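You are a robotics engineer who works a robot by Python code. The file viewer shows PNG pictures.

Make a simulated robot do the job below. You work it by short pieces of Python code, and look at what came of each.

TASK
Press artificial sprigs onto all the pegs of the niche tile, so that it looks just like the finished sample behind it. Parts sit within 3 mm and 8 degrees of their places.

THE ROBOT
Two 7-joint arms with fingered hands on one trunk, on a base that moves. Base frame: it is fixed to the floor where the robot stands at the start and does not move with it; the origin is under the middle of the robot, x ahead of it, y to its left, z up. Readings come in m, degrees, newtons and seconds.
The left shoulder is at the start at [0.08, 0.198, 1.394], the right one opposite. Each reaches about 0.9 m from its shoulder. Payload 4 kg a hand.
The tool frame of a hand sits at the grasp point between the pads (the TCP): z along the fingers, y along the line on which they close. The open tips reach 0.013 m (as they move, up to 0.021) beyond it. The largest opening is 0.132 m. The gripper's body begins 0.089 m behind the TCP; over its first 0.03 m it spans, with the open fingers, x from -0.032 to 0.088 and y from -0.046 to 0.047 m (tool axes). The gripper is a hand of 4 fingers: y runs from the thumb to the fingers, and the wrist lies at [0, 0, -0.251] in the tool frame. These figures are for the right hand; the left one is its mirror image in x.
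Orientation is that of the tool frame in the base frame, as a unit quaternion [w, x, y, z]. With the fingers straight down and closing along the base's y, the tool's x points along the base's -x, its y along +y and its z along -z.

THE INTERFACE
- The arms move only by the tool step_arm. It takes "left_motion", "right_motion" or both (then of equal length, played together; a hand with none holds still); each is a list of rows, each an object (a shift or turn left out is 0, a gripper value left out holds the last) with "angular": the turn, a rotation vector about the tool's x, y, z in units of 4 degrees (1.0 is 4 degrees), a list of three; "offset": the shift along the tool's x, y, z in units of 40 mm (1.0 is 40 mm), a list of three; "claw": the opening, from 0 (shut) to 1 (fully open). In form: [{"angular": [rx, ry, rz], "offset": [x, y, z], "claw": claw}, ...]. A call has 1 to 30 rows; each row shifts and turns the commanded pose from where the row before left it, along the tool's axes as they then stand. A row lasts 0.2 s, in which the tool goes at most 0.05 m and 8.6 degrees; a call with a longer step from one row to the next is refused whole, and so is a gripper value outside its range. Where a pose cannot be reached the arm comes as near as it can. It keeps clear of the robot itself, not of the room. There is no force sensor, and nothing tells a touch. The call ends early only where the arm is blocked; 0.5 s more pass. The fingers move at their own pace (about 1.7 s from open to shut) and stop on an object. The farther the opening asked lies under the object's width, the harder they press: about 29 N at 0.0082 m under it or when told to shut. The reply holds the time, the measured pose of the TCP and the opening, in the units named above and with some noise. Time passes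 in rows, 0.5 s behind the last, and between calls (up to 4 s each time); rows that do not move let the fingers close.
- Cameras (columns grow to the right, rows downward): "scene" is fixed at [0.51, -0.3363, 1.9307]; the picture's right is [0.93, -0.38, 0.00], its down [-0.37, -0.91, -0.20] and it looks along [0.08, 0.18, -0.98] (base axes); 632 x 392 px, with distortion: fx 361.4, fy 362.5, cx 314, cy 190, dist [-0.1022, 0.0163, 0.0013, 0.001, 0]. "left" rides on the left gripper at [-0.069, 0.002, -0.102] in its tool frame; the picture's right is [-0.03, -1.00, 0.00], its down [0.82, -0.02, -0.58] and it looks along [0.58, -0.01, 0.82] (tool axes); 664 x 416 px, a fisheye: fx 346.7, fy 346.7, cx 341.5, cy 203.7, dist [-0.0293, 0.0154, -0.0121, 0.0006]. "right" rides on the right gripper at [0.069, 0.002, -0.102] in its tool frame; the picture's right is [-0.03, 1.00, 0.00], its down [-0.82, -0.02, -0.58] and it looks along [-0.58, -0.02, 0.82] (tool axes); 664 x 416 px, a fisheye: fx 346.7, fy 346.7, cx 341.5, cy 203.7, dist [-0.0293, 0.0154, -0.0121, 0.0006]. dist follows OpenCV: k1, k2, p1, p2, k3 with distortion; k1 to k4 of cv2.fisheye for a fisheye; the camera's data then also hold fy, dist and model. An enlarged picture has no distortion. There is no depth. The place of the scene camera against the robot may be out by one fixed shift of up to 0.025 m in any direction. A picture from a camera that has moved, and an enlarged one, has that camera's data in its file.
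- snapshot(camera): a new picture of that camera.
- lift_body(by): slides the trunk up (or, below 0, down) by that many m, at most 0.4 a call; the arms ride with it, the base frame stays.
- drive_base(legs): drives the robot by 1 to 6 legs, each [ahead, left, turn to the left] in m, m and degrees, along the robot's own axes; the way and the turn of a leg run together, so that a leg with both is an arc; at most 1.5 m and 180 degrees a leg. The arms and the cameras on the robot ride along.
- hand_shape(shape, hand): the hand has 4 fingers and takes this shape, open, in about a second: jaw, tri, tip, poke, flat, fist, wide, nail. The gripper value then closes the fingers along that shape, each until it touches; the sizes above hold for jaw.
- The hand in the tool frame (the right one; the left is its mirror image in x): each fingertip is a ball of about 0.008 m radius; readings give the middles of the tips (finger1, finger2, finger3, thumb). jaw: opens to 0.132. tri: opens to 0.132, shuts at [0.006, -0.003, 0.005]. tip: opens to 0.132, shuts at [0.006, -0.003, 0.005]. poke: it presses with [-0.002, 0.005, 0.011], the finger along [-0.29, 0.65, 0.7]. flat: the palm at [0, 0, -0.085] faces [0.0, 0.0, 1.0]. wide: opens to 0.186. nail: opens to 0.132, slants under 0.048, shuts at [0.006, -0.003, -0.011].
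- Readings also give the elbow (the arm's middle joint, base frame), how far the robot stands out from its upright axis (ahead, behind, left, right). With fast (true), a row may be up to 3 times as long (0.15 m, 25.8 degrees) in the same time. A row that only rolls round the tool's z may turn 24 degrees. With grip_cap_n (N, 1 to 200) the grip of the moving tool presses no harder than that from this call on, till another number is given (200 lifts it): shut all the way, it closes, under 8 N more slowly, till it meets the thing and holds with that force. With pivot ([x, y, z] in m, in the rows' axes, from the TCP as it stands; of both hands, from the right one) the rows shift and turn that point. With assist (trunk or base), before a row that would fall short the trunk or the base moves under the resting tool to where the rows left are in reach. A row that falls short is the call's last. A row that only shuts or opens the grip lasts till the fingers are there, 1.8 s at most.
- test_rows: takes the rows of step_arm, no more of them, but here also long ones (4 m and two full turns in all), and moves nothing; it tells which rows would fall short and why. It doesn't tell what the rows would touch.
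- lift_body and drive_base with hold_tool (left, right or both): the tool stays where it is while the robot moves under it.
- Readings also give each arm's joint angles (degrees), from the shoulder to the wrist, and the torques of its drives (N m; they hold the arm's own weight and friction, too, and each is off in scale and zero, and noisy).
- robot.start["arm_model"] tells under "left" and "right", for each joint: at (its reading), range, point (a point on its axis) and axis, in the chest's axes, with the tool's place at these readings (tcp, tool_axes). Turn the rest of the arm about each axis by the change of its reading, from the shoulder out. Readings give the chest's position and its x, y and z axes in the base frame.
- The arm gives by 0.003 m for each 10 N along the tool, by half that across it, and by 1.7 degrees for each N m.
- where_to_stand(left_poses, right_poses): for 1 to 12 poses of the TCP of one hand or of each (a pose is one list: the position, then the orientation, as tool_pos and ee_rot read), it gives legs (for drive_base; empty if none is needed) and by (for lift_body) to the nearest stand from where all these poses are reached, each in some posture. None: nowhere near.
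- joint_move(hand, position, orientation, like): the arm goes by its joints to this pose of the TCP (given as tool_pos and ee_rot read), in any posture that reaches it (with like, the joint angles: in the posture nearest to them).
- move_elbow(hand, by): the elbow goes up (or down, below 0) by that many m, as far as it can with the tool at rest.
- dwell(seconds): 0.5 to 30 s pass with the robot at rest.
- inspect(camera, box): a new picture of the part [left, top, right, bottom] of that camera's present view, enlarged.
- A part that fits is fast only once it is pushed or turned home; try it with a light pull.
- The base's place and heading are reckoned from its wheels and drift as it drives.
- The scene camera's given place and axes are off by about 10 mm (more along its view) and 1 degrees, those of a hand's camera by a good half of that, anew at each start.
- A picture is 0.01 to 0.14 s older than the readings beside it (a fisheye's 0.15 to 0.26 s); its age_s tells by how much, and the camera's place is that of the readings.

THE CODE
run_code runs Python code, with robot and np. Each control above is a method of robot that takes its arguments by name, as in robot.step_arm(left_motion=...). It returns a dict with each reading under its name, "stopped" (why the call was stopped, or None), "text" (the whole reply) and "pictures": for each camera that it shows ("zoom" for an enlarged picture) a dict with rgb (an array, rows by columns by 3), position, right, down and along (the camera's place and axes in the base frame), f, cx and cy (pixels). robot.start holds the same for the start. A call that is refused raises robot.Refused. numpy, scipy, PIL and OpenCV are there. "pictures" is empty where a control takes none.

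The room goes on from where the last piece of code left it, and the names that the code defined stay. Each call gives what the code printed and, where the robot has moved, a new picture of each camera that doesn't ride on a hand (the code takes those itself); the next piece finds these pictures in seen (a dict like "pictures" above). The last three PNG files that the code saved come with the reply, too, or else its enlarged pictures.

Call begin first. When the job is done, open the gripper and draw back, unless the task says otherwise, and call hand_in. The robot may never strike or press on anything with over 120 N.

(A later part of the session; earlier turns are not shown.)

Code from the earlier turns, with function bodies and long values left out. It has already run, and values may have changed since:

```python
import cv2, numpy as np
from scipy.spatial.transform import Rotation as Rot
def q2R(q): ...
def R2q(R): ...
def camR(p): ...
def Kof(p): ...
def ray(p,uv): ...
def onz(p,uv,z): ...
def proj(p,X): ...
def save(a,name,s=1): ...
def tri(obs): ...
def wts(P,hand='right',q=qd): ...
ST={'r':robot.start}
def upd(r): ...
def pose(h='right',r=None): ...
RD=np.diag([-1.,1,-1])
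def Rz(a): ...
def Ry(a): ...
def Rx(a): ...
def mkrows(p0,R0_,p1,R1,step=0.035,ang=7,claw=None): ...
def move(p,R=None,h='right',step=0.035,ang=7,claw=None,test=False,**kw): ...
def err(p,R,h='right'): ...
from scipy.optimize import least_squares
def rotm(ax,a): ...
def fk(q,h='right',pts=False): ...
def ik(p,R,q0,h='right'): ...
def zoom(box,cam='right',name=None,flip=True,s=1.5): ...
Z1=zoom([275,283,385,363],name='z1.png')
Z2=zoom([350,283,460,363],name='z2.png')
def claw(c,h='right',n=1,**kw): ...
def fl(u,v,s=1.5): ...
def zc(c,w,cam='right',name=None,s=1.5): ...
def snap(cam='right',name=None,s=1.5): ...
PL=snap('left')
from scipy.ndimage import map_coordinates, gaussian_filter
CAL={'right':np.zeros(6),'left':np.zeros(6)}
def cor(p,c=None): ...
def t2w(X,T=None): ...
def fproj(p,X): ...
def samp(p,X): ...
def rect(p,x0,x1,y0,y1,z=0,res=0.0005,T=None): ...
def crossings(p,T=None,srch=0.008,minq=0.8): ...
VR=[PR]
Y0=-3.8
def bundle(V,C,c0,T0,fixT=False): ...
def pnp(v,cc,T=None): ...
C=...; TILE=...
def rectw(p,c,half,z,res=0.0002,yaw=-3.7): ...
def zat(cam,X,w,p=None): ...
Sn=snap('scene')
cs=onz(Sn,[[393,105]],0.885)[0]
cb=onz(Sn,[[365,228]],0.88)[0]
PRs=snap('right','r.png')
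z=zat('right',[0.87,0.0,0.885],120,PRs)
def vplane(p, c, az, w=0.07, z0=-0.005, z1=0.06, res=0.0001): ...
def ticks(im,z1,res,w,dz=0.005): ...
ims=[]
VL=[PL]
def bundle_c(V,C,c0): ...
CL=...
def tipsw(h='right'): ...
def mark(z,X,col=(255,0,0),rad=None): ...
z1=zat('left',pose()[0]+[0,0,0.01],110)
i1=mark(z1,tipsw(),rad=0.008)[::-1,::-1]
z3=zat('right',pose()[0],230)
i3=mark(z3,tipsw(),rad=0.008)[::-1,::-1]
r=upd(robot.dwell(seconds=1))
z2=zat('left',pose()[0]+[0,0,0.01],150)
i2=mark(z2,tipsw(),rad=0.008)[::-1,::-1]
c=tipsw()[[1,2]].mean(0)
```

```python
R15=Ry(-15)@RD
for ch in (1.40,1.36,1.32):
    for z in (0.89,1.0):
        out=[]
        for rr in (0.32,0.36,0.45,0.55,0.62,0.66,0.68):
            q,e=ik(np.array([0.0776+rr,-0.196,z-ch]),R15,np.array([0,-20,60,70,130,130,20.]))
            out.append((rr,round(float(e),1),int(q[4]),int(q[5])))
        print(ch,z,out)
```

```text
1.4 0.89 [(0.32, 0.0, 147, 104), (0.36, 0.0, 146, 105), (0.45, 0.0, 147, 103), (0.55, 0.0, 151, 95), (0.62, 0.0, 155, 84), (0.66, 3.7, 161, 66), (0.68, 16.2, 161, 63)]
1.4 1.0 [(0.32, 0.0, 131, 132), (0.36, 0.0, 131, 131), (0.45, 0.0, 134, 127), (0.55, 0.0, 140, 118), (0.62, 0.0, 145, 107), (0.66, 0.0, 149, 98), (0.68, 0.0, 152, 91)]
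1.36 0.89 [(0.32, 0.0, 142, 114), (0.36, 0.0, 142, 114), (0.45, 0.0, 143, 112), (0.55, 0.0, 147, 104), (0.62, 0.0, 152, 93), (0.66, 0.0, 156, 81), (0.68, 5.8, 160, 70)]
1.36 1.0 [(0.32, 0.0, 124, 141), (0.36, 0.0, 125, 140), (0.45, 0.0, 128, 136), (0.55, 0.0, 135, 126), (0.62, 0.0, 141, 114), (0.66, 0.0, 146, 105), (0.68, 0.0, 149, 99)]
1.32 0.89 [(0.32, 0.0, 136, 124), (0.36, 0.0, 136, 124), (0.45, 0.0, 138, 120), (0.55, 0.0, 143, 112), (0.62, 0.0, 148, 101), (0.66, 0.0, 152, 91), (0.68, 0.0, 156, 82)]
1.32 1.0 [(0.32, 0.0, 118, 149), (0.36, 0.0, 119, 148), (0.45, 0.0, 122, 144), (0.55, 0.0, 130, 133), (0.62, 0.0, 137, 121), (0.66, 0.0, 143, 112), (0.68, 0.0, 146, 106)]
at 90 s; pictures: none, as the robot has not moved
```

```python
RG=Rz(Y0)@Ry(-15)@RD
r=claw(0.3)
r=move([0.60,0.10,0.99],Rz(Y0)@RD); r=move([0.58,0.07,0.99],RG)
RLo=Rz(Y0)@Rx(-25)@Rz(90)@RD
r=move([0.65,0.36,0.985],RLo,h='left')
r=upd(robot.lift_body(by=-0.06,hold_tool='both')); print(r['right_tool_pos'],r['left_tool_pos'],r['chest position'])
r=upd(robot.drive_base(legs=[[0.0,-0.48,0.0]])); print(r['text'])
P1=snap('right','r.png'); L1=snap('left','l.png')
```

```text
[0.5803, 0.0714, 0.9903] [0.6499, 0.3593, 0.9868] [0.1383, 0.2925, 1.3783]
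time: 100.8
left_tool_pos: [0.6226, -0.1297, 0.9866]
left_ee_rot: [-0.159, -0.665, 0.715, -0.147]
left_gripper_width: 0.1319
left_shape: jaw
left_fingertips: [[-0.0179, 0.0742, 0.0054], [0.0178, 0.0745, 0.0051], [0.0181, -0.0743, 0.0043], [-0.0185, -0.0741, 0.0052]]
left_joint angles: [0.4, 5.7, 30.2, 83.6, 138.2, 159.3, -57.3]
left_joint torques: [0.26, 12.17, 11.52, 6.13, 0.51, 0.21, 0.2]
left_elbow: [0.3474, -0.0091, 1.0973]
right_tool_pos: [0.5492, -0.4177, 0.9905]
right_ee_rot: [0.128, 0.036, 0.991, -0.008]
right_gripper_width: 0.0392
right_shape: jaw
right_fingertips: [[0.0176, 0.0283, 0.0041], [-0.0176, 0.0278, 0.0054], [-0.0176, -0.0273, 0.0047], [0.0172, -0.0286, 0.0056]]
right_joint angles: [-0.4, -27.1, 54.9, 95.5, 126.4, 138.9, 37.5]
right_joint torques: [-0.78, 6.15, 12.06, 4.89, -0.15, -0.28, -0.06]
right_elbow: [0.2085, -0.3992, 1.0959]
trunk travel left (down, up): [-0.788, 0.052]
robot x, y, heading: [0.1103, -0.1943, -3.8]
stands out: [0.592, 0.275, 0.275, 0.275]
chest position: [0.1111, -0.1907, 1.3786]
chest axes: [[0.998, -0.0638, -0.0019], [0.0638, 0.998, -0.0018], [0.002, 0.0017, 1.0]]
at 101 s; pictures: scene, r.png, l.png
```

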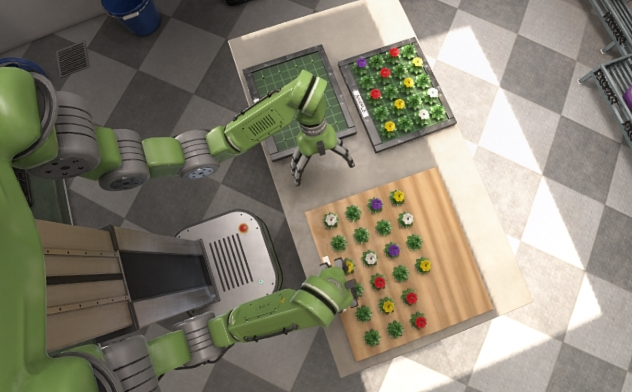

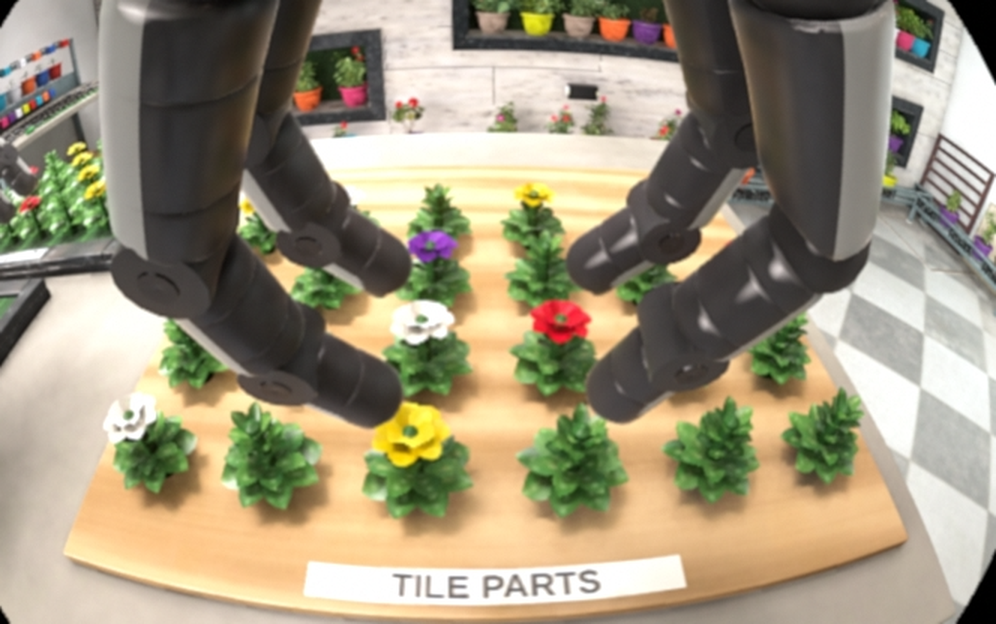

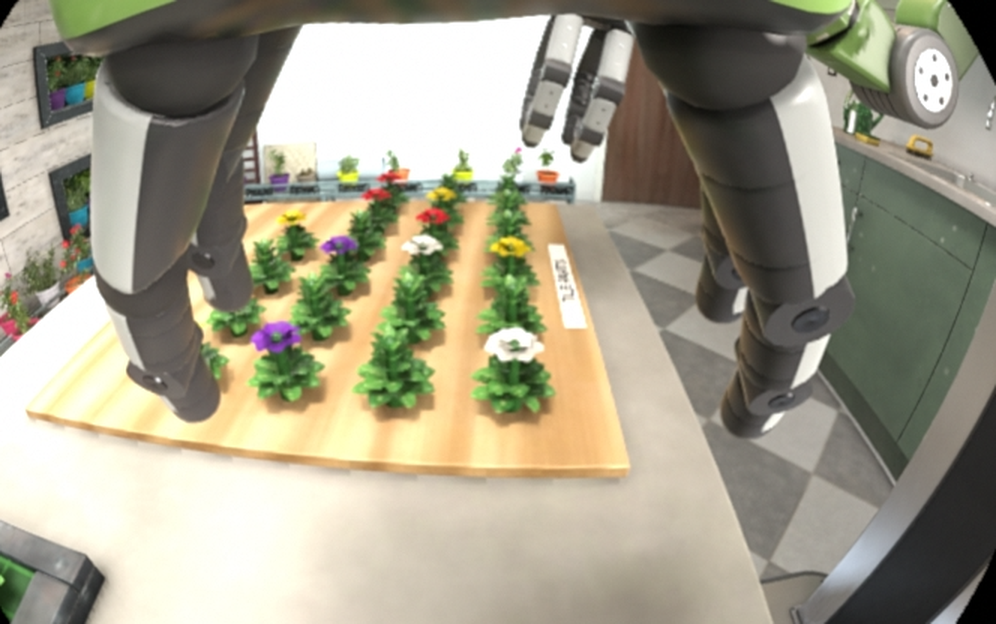

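```python
print('corner',tri([(cor(P1),fl(65,552)),(cor(L1),fl(629,467))]))
print('label',tri([(cor(P1),fl(303,597)),(cor(L1),fl(587,327))]),tri([(cor(P1),fl(309,562)),(cor(L1),fl(564,327))]))
for nm,a_,b_ in (('yellow02',(410,432),(510,245)),('white00',(128,415),(514,343)),('white12',(421,321),(423,244)),('red13',(561,321),(432,215))):
    print(nm,tri([(cor(P1),fl(*a_)),(cor(L1),fl(*b_))]))
c0=tri([(cor(P1),fl(410,432)),(cor(L1),fl(510,245))])[0]
r=move([c0[0]-0.02,c0[1],0.96],RG); upd(robot.dwell(seconds=0.5))
P2=snap('right','r.png'); z=zat('right',c0-[0,0,0.02],160,P2); save(z['rgb'][::-1,::-1],'z1.png',1.5)
```

```text
corner (array([ 0.5367, -0.2028,  0.8583]), [0.0012691688030997573, 0.0012691688030997963])
label (array([ 0.5298, -0.3416,  0.861 ]), [0.0004146306679071313, 0.00041463066790692896]) (array([ 0.5468, -0.343 ,  0.8604]), [0.0002824870213651599, 0.0002824870213652875])
yellow02 (array([ 0.5833, -0.3921,  0.9048]), [0.0002633090629864179, 0.0002633090629863277])
white00 (array([ 0.5943, -0.2566,  0.9034]), [0.000397745290949859, 0.000397745290949987])
white12 (array([ 0.6504, -0.3972,  0.9041]), [0.00041468644772773276, 0.0004146864477275483])
red13 (array([ 0.6459, -0.4649,  0.9041]), [0.00120182838967878, 0.0012018283896786486])
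at 102 s; pictures: scene, r.png, z1.png
```

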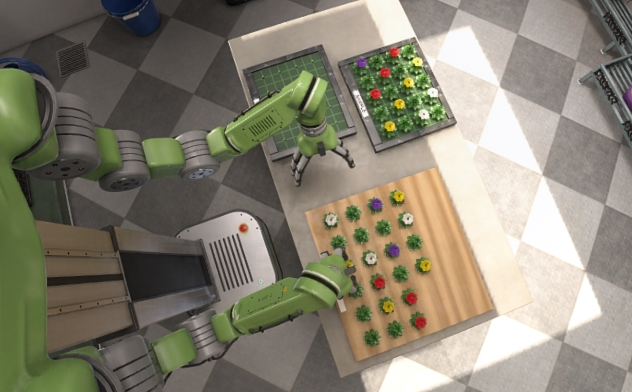

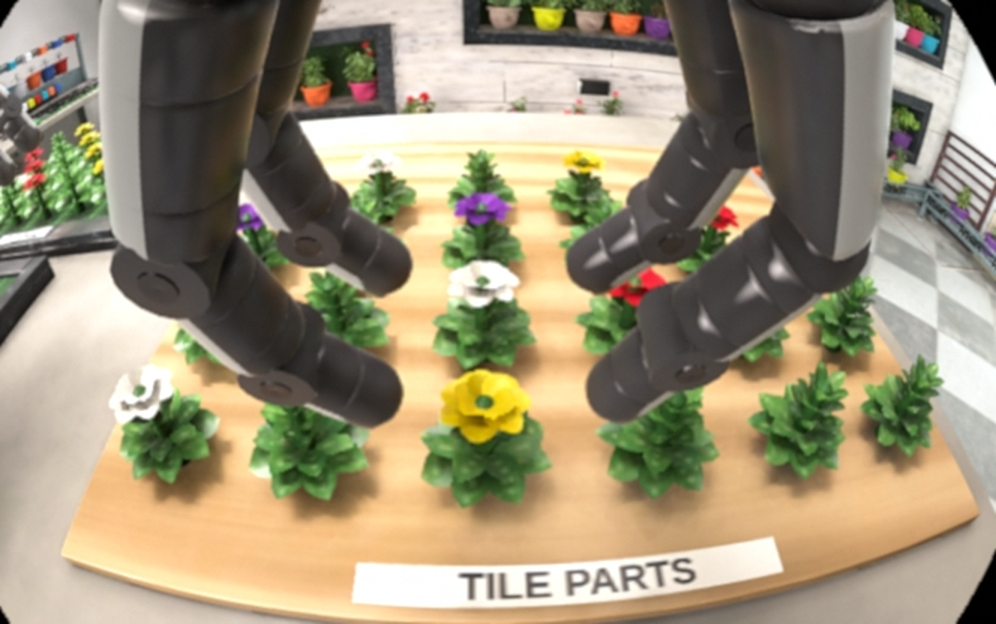

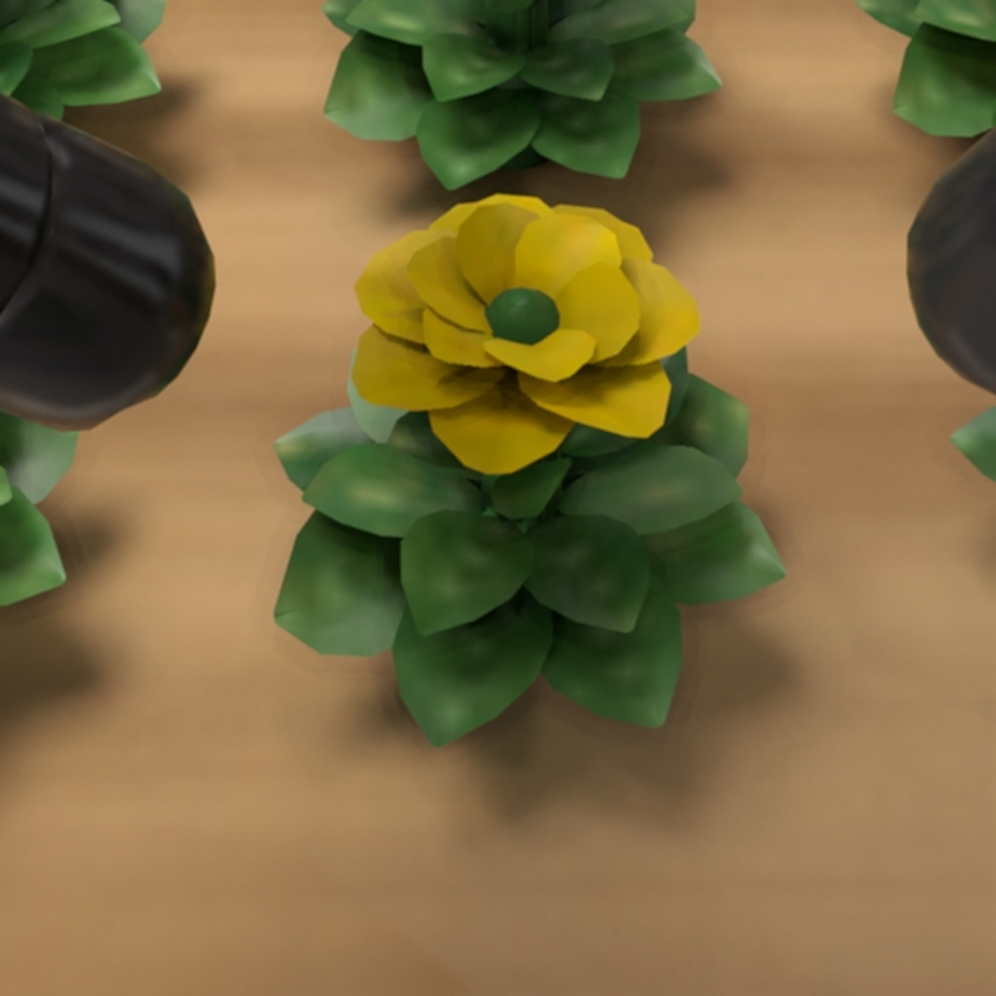

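```python
HE={}
for cam,V,CC in (('right',VR,C),('left',VL,CL)):
    ts=[];Rs=[]
    for v,cc in zip(V,CC):
        x,_=pnp(v,cc); w=cor(v,x); ts.append(v['tR'].T@(w['position']-v['tp'])); Rs.append(v['tR'].T@camR(w))
    HE[cam]=(np.mean(ts,0),Rot.from_matrix(np.array(Rs)).mean().as_matrix()); print(cam,HE[cam])
def setpose(p,pos,R):
    q=dict(p); q['position']=np.array(pos,float); q['right'],q['down'],q['along']=np.array(R).T; return q
def best(p):
    # mean of the two noisy sources of the camera's pose
    a=cor(p); t,R=HE[p['cam']]; tp,tR=p['tp'],p['tR']
    Rm=Rot.from_matrix([camR(a),tR@R]).mean(weights=[2,1]).as_matrix()
    return setpose(p,(a['position']+tp+tR@t)/2,Rm)
def toolof(q):
    t,R=HE[q['cam']]; tR=camR(q)@R.T; return q['position']-tR@t,tR
def zq(q,X,w):
    # enlarged picture around X, given the pose of q
    uv=fproj(q,X)[0]; H,W=416,664
    u0=int(np.clip(round(uv[0]-w/2),0,W-w)); v0=int(np.clip(round(uv[1]-w/2),0,H-w))
    z=dict(robot.inspect(camera=q['cam'],box=[u0,v0,u0+w,v0+w])['pictures']['zoom']); z['cam']=q['cam']
    return setpose(z,q['position'],camR(q))
def dot(z,X,r=0.005):
    u=fproj(z,X)[0]; d=(np.array(X)-z['position'])@z['along']; rp=r*z['f']/d
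    im=z['rgb'].astype(float); m=((im[...,1]>im[...,0]*1.12)&(im[...,1]>im[...,2]*1.05)).astype(np.uint8)
    n,lab,st,cen=cv2.connectedComponentsWithStats(m)
    ok=[k for k in range(1,n) if np.linalg.norm(cen[k]-u)<rp and st[k,4]>0.1*(0.003*z['f']/d)**2*np.pi and st[k,4]<2.5*(0.003*z['f']/d)**2*np.pi]
    if not ok: return None
    k=max(ok,key=lambda k:st[k,4]); return cen[k]
ZS=[]
for dp,yw,ty in (((-0.02,0,0.056),0,-15),((0.03,0,0.056),0,-15),((-0.06,0,0.04),0,-15),((-0.015,0.02,0.056),-45,-10),((-0.015,-0.02,0.056),45,-10)):
    R=Rz(Y0+yw)@Ry(ty)@RD
    t=move(c0+dp,R,test=True)
    if not t.startswith('every'): print(t); continue
    move(c0+dp,R); upd(robot.dwell(seconds=0.5)); q=best(snap('right')); ZS.append(zq(q,c0-[0,0,0.018],150))
obs=[(z,dot(z,c0)) for z in ZS]; obs=[o for o in obs if o[1] is not None]; c1,e=tri(obs); print(c1,np.array(e)*1000)
save(np.vstack([np.hstack([z['rgb'][::-1,::-1] for z in ZS[:2]]),np.hstack([z['rgb'][::-1,::-1] for z in ZS[3:5]])]),'v.png'); save(ZS[2]['rgb'][::-1,::-1],'v2.png')
r=move(c0+[-0.02,0,0.056],RG)
```

```text
right (array([ 0.0697,  0.0034, -0.0966]), array([[-0.0221, -0.8181, -0.5747],
       [ 0.9997, -0.0135, -0.0191],
       [ 0.0079, -0.575 ,  0.8182]]))
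left (array([-0.0694,  0.0057, -0.1087]), array([[-0.0274,  0.8197,  0.5722],
       [-0.9996, -0.0221, -0.0163],
       [-0.0007, -0.5724,  0.82  ]]))
[ 0.5851 -0.3936  0.9027] [0.4392 0.7801 0.4165 0.3861 0.8703]
at 114 s; pictures: scene, v.png, v2.png
```

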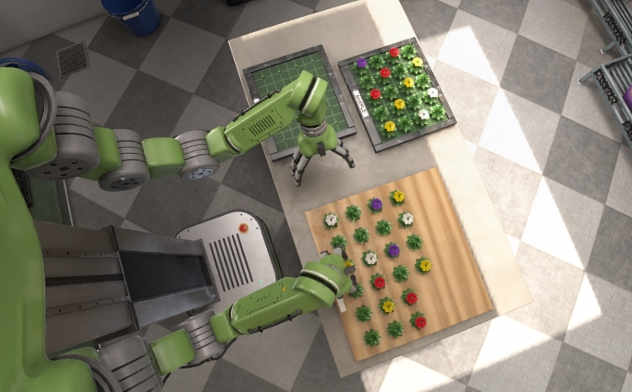

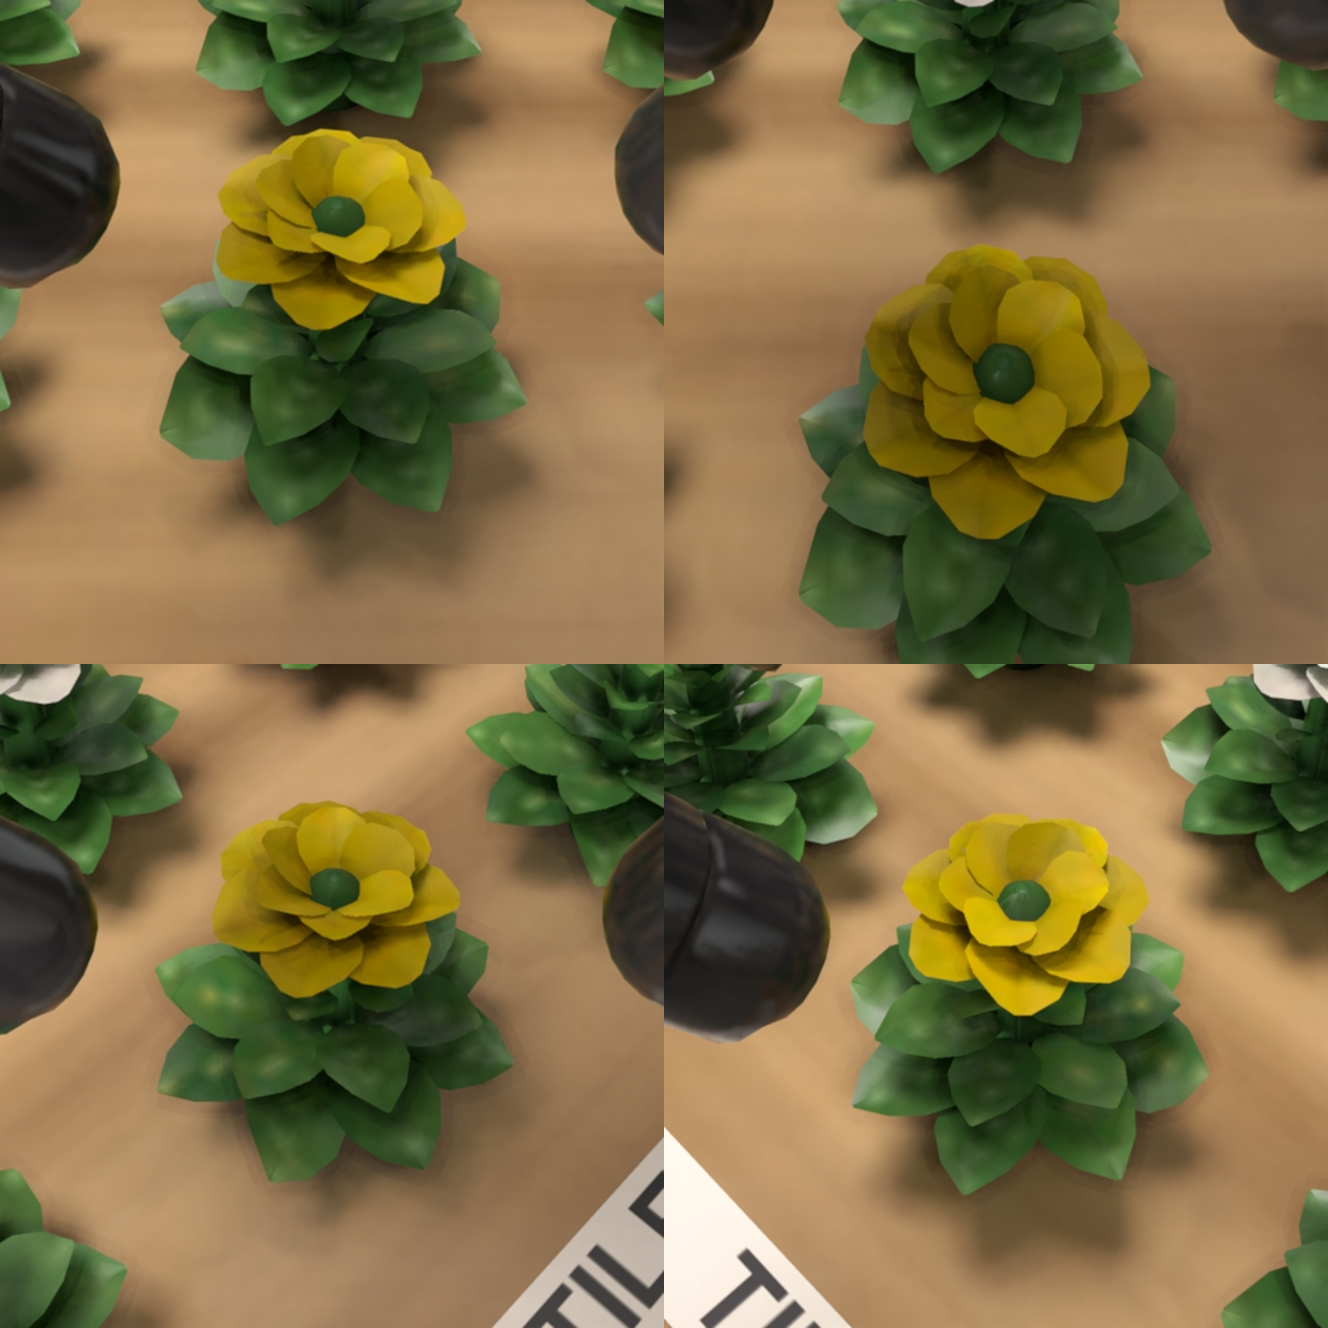

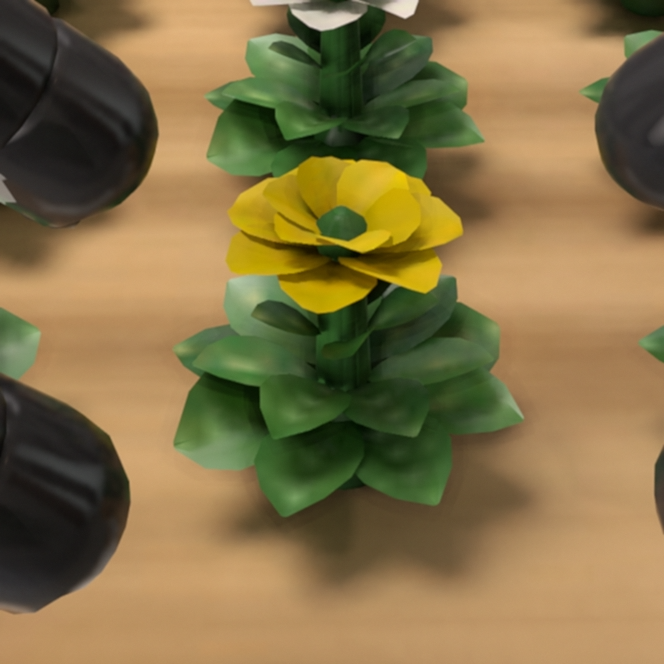

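```python
KP={0:dict(A=(161,312),B=(160,432),C=(277,525),D=(437,512),E=(527,402),F=(266,444),G=(418,443)),
    1:dict(A=(135,422),B=(136,596),E=(547,549),F=(256,639),G=(428,637)),
    2:dict(A=(174,350),B=(174,445),C=(286,517),D=(438,505),E=(523,418),F=(274,438),G=(417,437)),
    3:dict(A=(158,425),B=(273,517),C=(424,505),D=(512,402),F=(389,447)),
    4:dict(C=(188,442),D=(301,531),E=(456,517),G=(318,461))}
OB={}
for k,d in KP.items():
    for n,uv in d.items(): OB.setdefault(n,[]).append((k,np.array([663-uv[0],663-uv[1]],float)))
OB['T']=[(k,dot(z,c1)) for k,z in enumerate(ZS)]
names=list(OB); X0=np.array([tri([(ZS[k],u) for k,u in OB[n]])[0] for n in names])
def f(x):
    X=x[:3*len(names)].reshape(-1,3); D=x[3*len(names):].reshape(-1,3); res=[]
    for i,n in enumerate(names):
        for k,u in OB[n]: res.append((fproj(ZS[k],X[i]-D[k])[0]-u)/(4 if n=='T' else 1.5))
    return np.r_[np.concatenate(res),D.ravel()/0.0006]
s=least_squares(f,np.r_[X0.ravel(),np.zeros(15)],x_scale=0.001,loss='soft_l1')
X=s.x[:24].reshape(-1,3); print(s.x[24:].reshape(-1,3)*1000,np.abs(s.fun).max(),np.sqrt(np.mean(s.fun**2)))
ZB=0.860
c1=X[-1].copy(); print(c1)
MOD={n:Rz(-Y0)@(X[i]-[c1[0],c1[1],ZB]) for i,n in enumerate(names)}
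for n,v in MOD.items(): print(n,(v*1000).round(1),round(np.hypot(*v[:2])*1000,1),round(np.degrees(np.arctan2(v[1],v[0]))))
```

```text
[[-0.0503 -0.3918  0.0621]
 [ 0.3777 -0.6147  0.3781]
 [-0.0787  0.1576 -0.2554]
 [ 0.264   0.1958 -0.0458]
 [-0.626   0.5849 -0.1024]] 4.786836944481593 0.7877271648363452
[ 0.585  -0.3936  0.9027]
A [ 7.9 24.9 14.1] 26.1 72
B [-12.1  23.3  14.8] 26.3 117
C [-24.7   8.2  13.9] 26.0 162
D [-23.2 -11.8  13.7] 26.0 -153
E [ -8.1 -24.9  14.3] 26.2 -108
F [-18.9   9.3  22.7] 21.1 154
G [-18.6  -9.3  21.9] 20.8 -154
T [ 0.   0.  42.7] 0.0 0
at 114 s; pictures: none, as the robot has not moved
```

```python
PIN=np.array([0.018,0,0.005])
def rel(dp,dR=None,h='right',step=0.035,ang=7,claw=None,pad=0,R0=None,**kw):
    # shift by dp (base axes) and turn by dR, relative to the commanded pose
    R0_=pose(h)[1] if R0 is None else R0
    rows=mkrows(np.zeros(3),R0_,np.array(dp,float),R0_ if dR is None else dR@R0_,step,ang,claw)+[{'offset':[0,0,0]}]*pad
    for i in range(0,len(rows),30):
        r=upd(robot.step_arm(**{h+'_motion':rows[i:i+30]},**kw))
        if r.get('stopped'): break
    return r
upd(robot.dwell(seconds=0.5)); q=best(snap('right')); z=zq(q,c1-[0,0,0.018],150)
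cs=onz(z,[dot(z,c1)],ZB+0.0427)[0]; tp,tR=toolof(q); pin=tp+tR@PIN; print(cs,pin)
d=np.array([cs[0],cs[1],ZB+0.034])-pin
rel([d[0],d[1],0]); r=rel([0,0,d[2]],step=0.008,pad=2)
q=best(snap('right','r.png')); z=zq(q,c1-[0,0,0.018],200); tp,tR=toolof(q); print(tp+tR@PIN)
def modw(c,yaw=None): return np.array([c[0],c[1],ZB])+np.array(list(MOD.values()))@Rz(Y0 if yaw is None else yaw).T
def markq(q,X,col=(255,0,0),rad=None,im=None):
    im=np.ascontiguousarray(q['rgb'].copy()) if im is None else im
    for x in np.atleast_2d(X):
        u=fproj(q,x)[0]; cv2.drawMarker(im,(int(round(u[0])),int(round(u[1]))),col,cv2.MARKER_CROSS,12,1)
        if rad: cv2.circle(im,(int(round(u[0])),int(round(u[1]))),int(round(rad*q['f']/((x-q['position'])@q['along']))),col,1)
    return im
ql=best(snap('left')); zl=zq(ql,c1,70)
save(np.hstack([markq(z,modw(cs))[::-1,::-1],markq(zl,modw(cs))[::-1,::-1]]),'v.png')
```

```text
[ 0.5848 -0.3931  0.9027] [ 0.5471 -0.3897  0.9516]
[ 0.5851 -0.3938  0.8928]
at 118 s; pictures: scene, r.png, v.png
```

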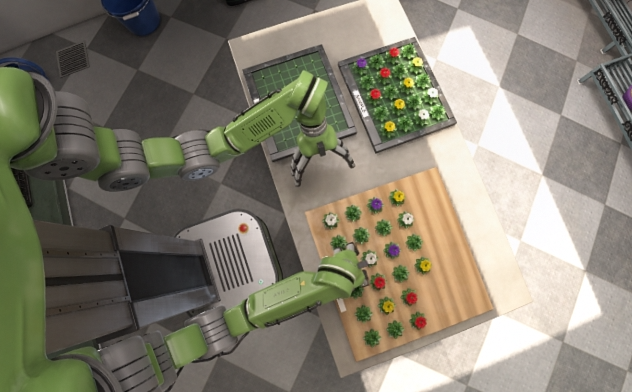

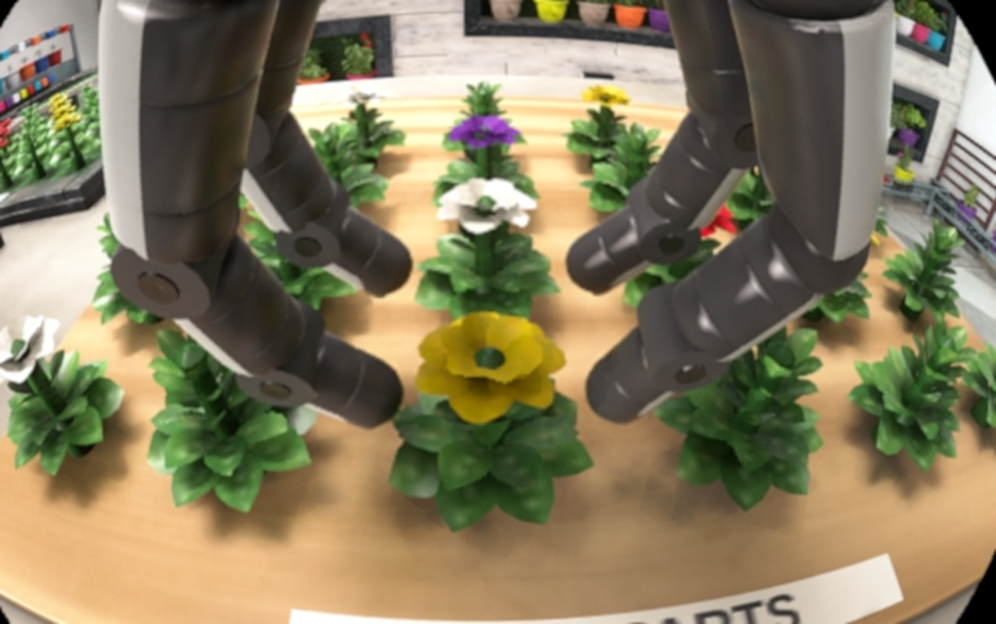

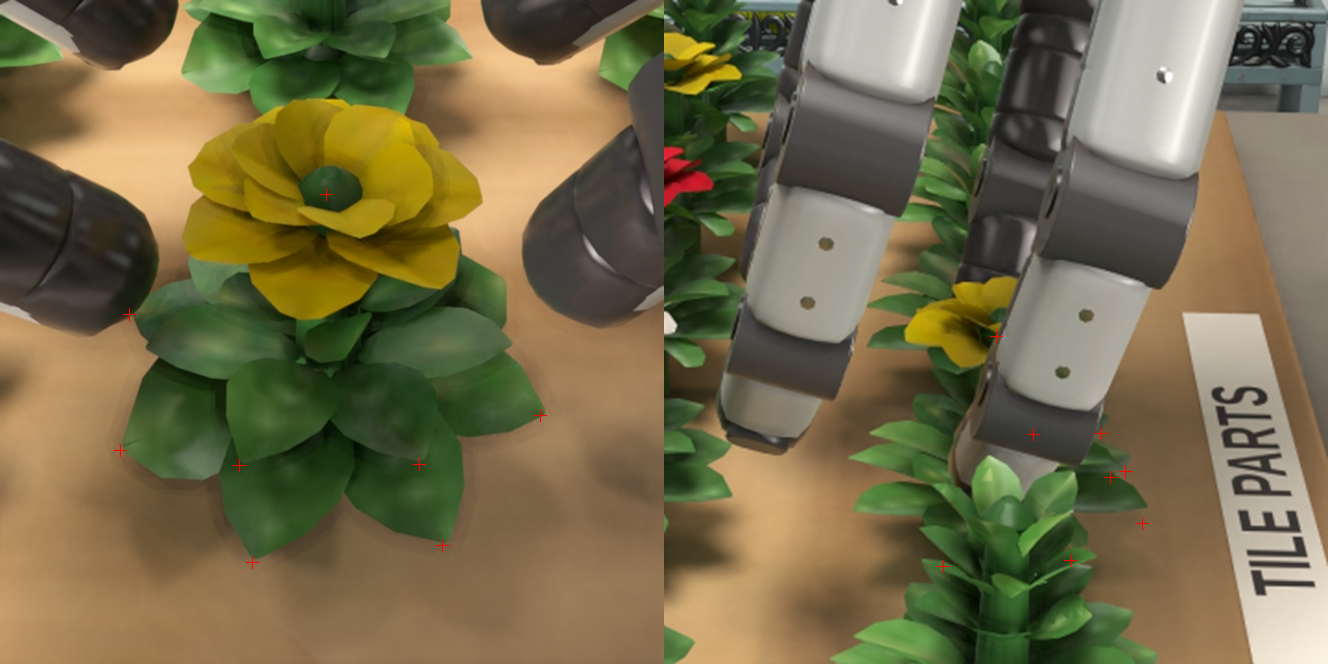

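```python
rel(Rz(Y0)@[0,0.001,0],pad=1)
ims=[]
for w in (0.030,0.024,0.018,0.012):
    r=claw(w/0.132,grip_cap_n=6); print(w,r['right_gripper_width'],r['right_fingertips'])
    z=zq(q,c1-[0,0,0.018],200); ims.append(z['rgb'][::-1,::-1])
    if r['right_gripper_width']>w+0.004: break
while len(ims)<4: ims.append(ims[-1])
save(np.vstack([np.hstack(ims[:2]),np.hstack(ims[2:])]),'v.png')
```

```text
0.03 0.0298 [[0.0184, 0.0206, 0.0047], [-0.0179, 0.0209, 0.0047], [-0.0179, -0.0208, 0.0039], [0.0179, -0.0217, 0.0053]]
0.024 0.0236 [[0.0178, 0.0195, 0.0052], [-0.0181, 0.0181, 0.0043], [-0.0174, -0.0182, 0.0052], [0.0183, -0.0203, 0.0064]]
0.018 0.0198 [[0.0179, 0.0162, 0.0047], [-0.0174, 0.0082, 0.0015], [-0.0186, -0.0092, 0.0016], [0.0185, -0.0174, 0.0056]]
0.012 0.0191 [[0.0179, 0.0162, 0.0047], [-0.0174, 0.0082, 0.0015], [-0.0179, -0.0089, 0.0005], [0.0185, -0.0174, 0.0056]]
at 122 s; pictures: scene, v.png
```

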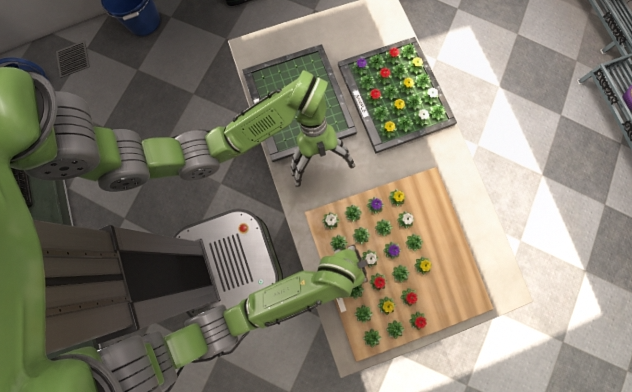

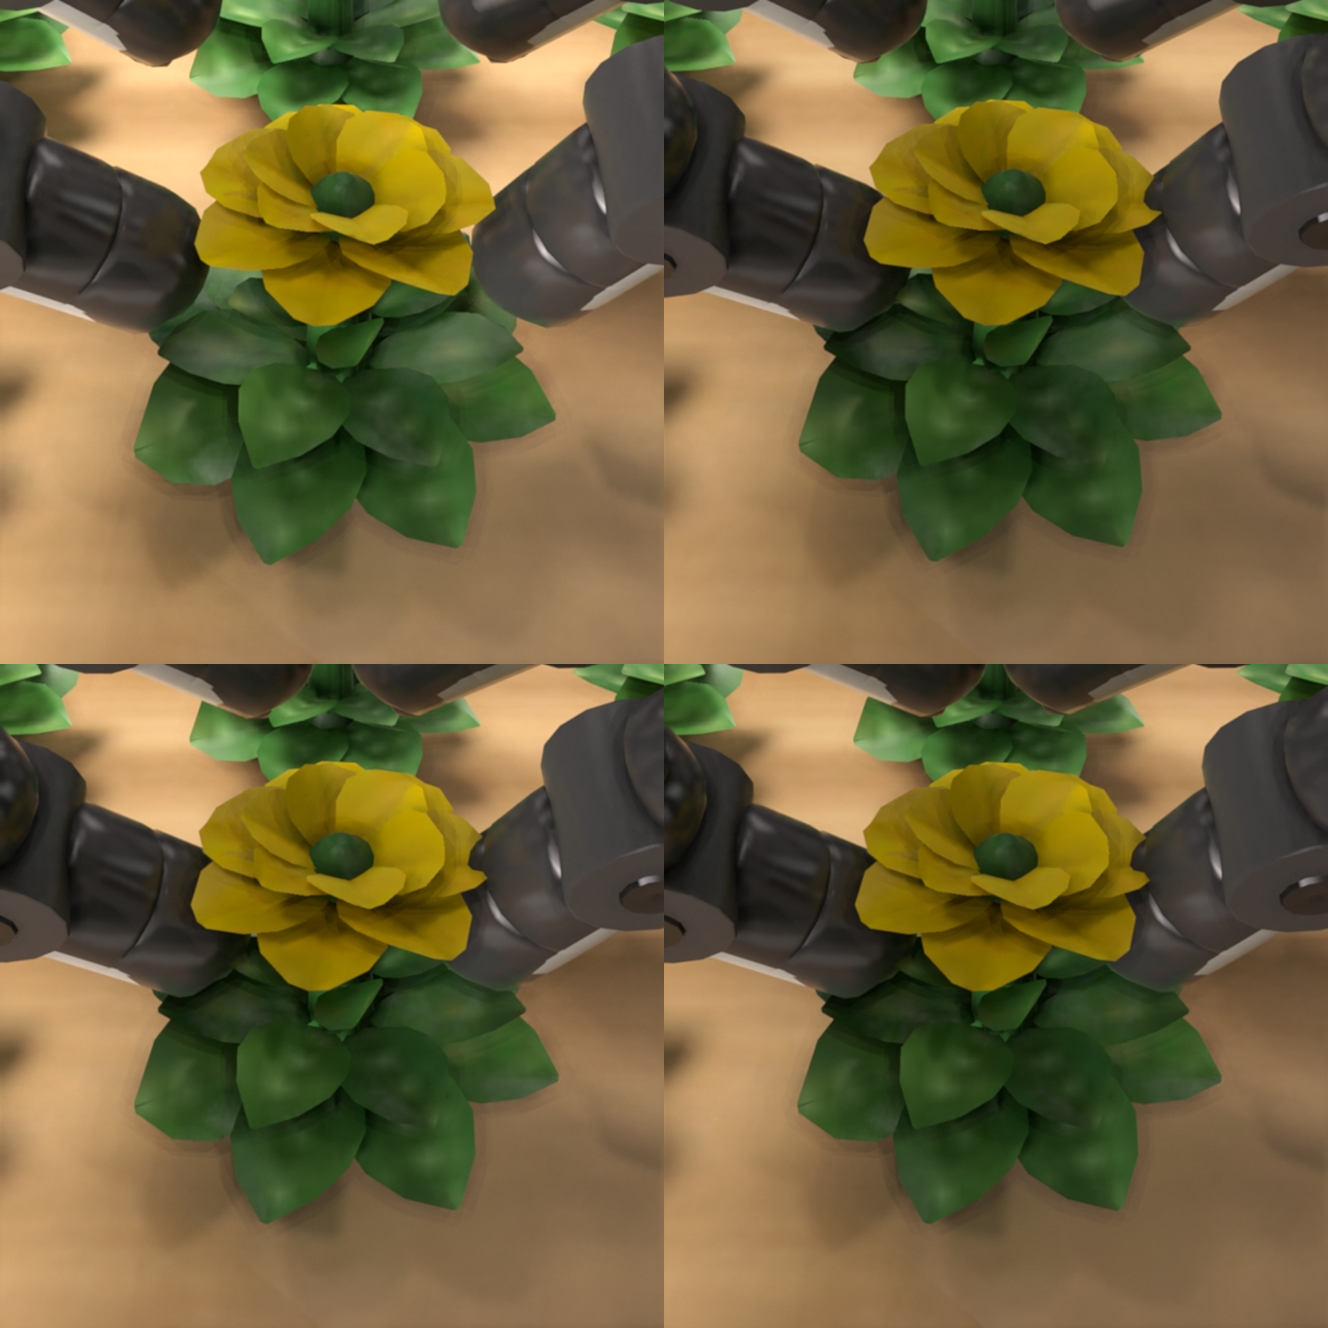

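```python
ims=[]
r=claw(0,grip_cap_n=15,n=2); print(r['right_gripper_width'],r['right_fingertips'])
z=zq(q,c1-[0,0,0.018],200); ims.append(z['rgb'][::-1,::-1])
r=rel([0,0,0.012],step=0.004,pad=1); print(r['right_gripper_width'],r['right_fingertips'])
z=zq(q,c1-[0,0,0.018],200); ims.append(z['rgb'][::-1,::-1])
save(np.hstack(ims),'v.png')
```

```text
0.0176 [[0.0179, 0.0164, 0.0039], [-0.0181, 0.0053, 0.0014], [-0.0173, -0.0058, 0.0009], [0.0182, -0.0159, 0.0041]]
0.0164 [[0.0188, 0.0156, 0.0049], [-0.0183, 0.0069, 0.0021], [-0.0185, -0.0064, 0.0016], [0.0181, -0.016, 0.0051]]
at 124 s; pictures: scene, v.png
```

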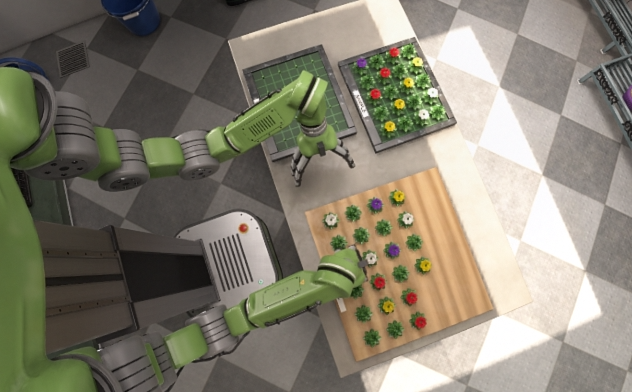

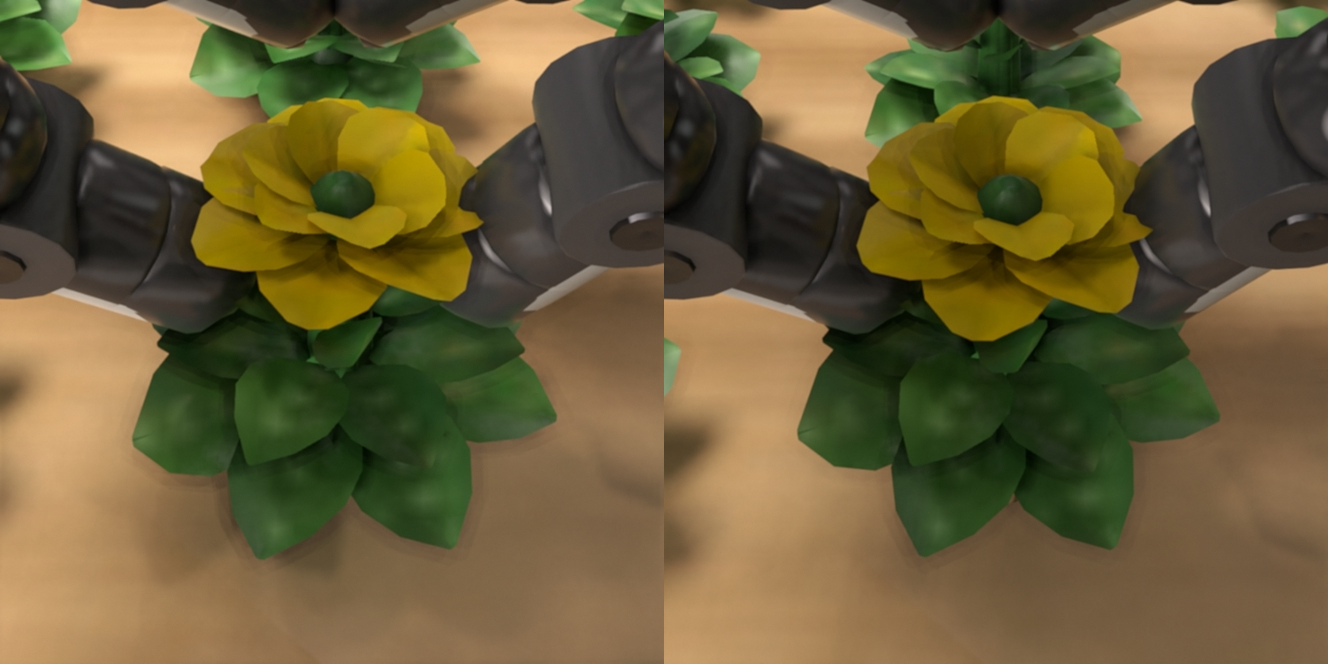

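```python
ims=[]
r=rel([0,0,0.06],step=0.012,pad=1); print(r['right_gripper_width'],r['right_fingertips'])
r=rel([0,0.06,0.0],step=0.02,pad=2); print(r['right_gripper_width'],r['right_fingertips'])
q=best(snap('right')); tp,tR=toolof(q); pin=tp+tR@PIN; print(pin)
z=zq(q,pin-[0,0,0.008],200); ims.append(z['rgb'][::-1,::-1])
ql=best(snap('left')); zl=zq(ql,pin-[0,0,0.012],90); ims.append(markq(zl,[pin,pin-[0,0,0.034]])[::-1,::-1])
save(np.hstack(ims),'v.png')
```

```text
0.0167 [[0.0188, 0.0156, 0.0049], [-0.0183, 0.0069, 0.0021], [-0.0185, -0.0064, 0.0016], [0.0181, -0.016, 0.0051]]
0.0167 [[0.0188, 0.0156, 0.0049], [-0.0183, 0.0069, 0.0021], [-0.0185, -0.0064, 0.0016], [0.0181, -0.016, 0.0051]]
[ 0.5853 -0.3313  0.9645]
at 126 s; pictures: scene, v.png
```

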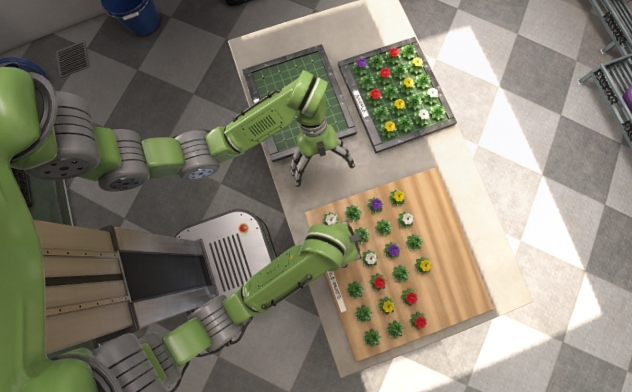

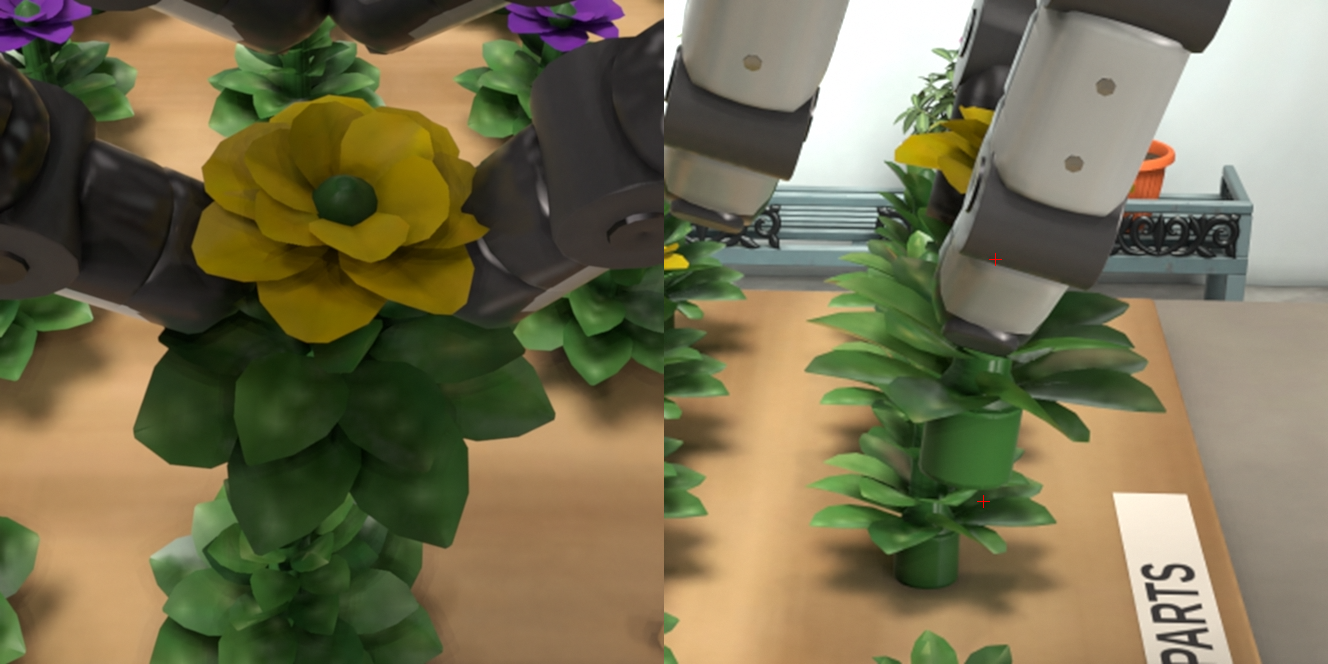

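```python
from scipy.ndimage import distance_transform_edt as edt, gaussian_filter1d, median_filter
def gmask(z):
    im=cv2.GaussianBlur(z['rgb'].astype(np.float32),(0,0),1.0)
    m=((im[...,1]-im[...,0])/(im[...,1]+im[...,0]+8)>0.015)
    m=cv2.morphologyEx(m.astype(np.uint8),cv2.MORPH_CLOSE,np.ones((3,3),np.uint8))
    return m.astype(bool)
def sdf(m): return gaussian_filter(np.where(m,0.5-edt(m),edt(~m)-0.5),0.8)
def at(S_,uv): return map_coordinates(S_,[uv[:,1],uv[:,0]],order=1,mode='nearest')
D=s.x[24:].reshape(-1,3); ZSr=[setpose(z,z['position']+D[k],camR(z)) for k,z in enumerate(ZS)]
O1=np.array([c1[0],c1[1],ZB]); SD=[sdf(gmask(z)) for z in ZSr]
m0=gmask(ZSr[0]); n,lab=cv2.connectedComponents(m0.astype(np.uint8)); k=lab[663-400,663-300]
cont=max(cv2.findContours((lab==k).astype(np.uint8),cv2.RETR_EXTERNAL,cv2.CHAIN_APPROX_NONE)[0],key=len)[:,0].astype(float)
gy,gx=np.gradient(SD[0]); cont=cont-np.c_[at(gx,cont),at(gy,cont)]*at(SD[0],cont)[:,None]
P=(onz(ZSr[0],cont,ZB+0.0145)-O1)@Rz(Y0); az=np.degrees(np.arctan2(P[:,1],P[:,0]))%360
sel=(az>92)&(az<268)&(np.hypot(P[:,0],P[:,1])>0.012); cont=cont[sel]; az=az[sel]; o=np.argsort(az); cont=cont[o][::3]; az=az[o][::3]
hs=np.arange(0.009,0.022,0.00025); cost=np.zeros((len(hs),len(cont)))
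for i,h in enumerate(hs):
    X=onz(ZSr[0],cont,ZB+h)
    cost[i]=sum(np.minimum(np.abs(at(SD[k],fproj(ZSr[k],X))),4)**2 for k in (2,3,4))+((h-0.0145)/0.003)**2
hb=hs[np.argmin(gaussian_filter1d(cost,4,axis=1),0)]; hb=gaussian_filter1d(hb,3)
CM=np.array([(onz(ZSr[0],[u],ZB+h)[0]-O1)@Rz(Y0) for u,h in zip(cont,hb)]); print(len(CM),(hb[::10]*1000).round(1))
def dots(q,X,col=(255,0,0),im=None):
    im=np.ascontiguousarray(q['rgb'].copy()) if im is None else im
    for u in fproj(q,X): cv2.circle(im,(int(round(u[0])),int(round(u[1]))),0,col,1)
    return im
ims=[dots(ZSr[k],O1+CM@Rz(Y0).T)[::-1,::-1] for k in (0,2,3,4)]
save(np.vstack([np.hstack(ims[:2]),np.hstack(ims[2:])]),'v.png')
```

```text
203 [18.7 17.2 15.1 13.3 12.8 13.5 14.5 14.1 14.4 15.2 15.3 14.6 14.3 14.3 15.  15.7 15.9 15.3 14.7 14.6 15.4]
at 126 s; pictures: v.png
```

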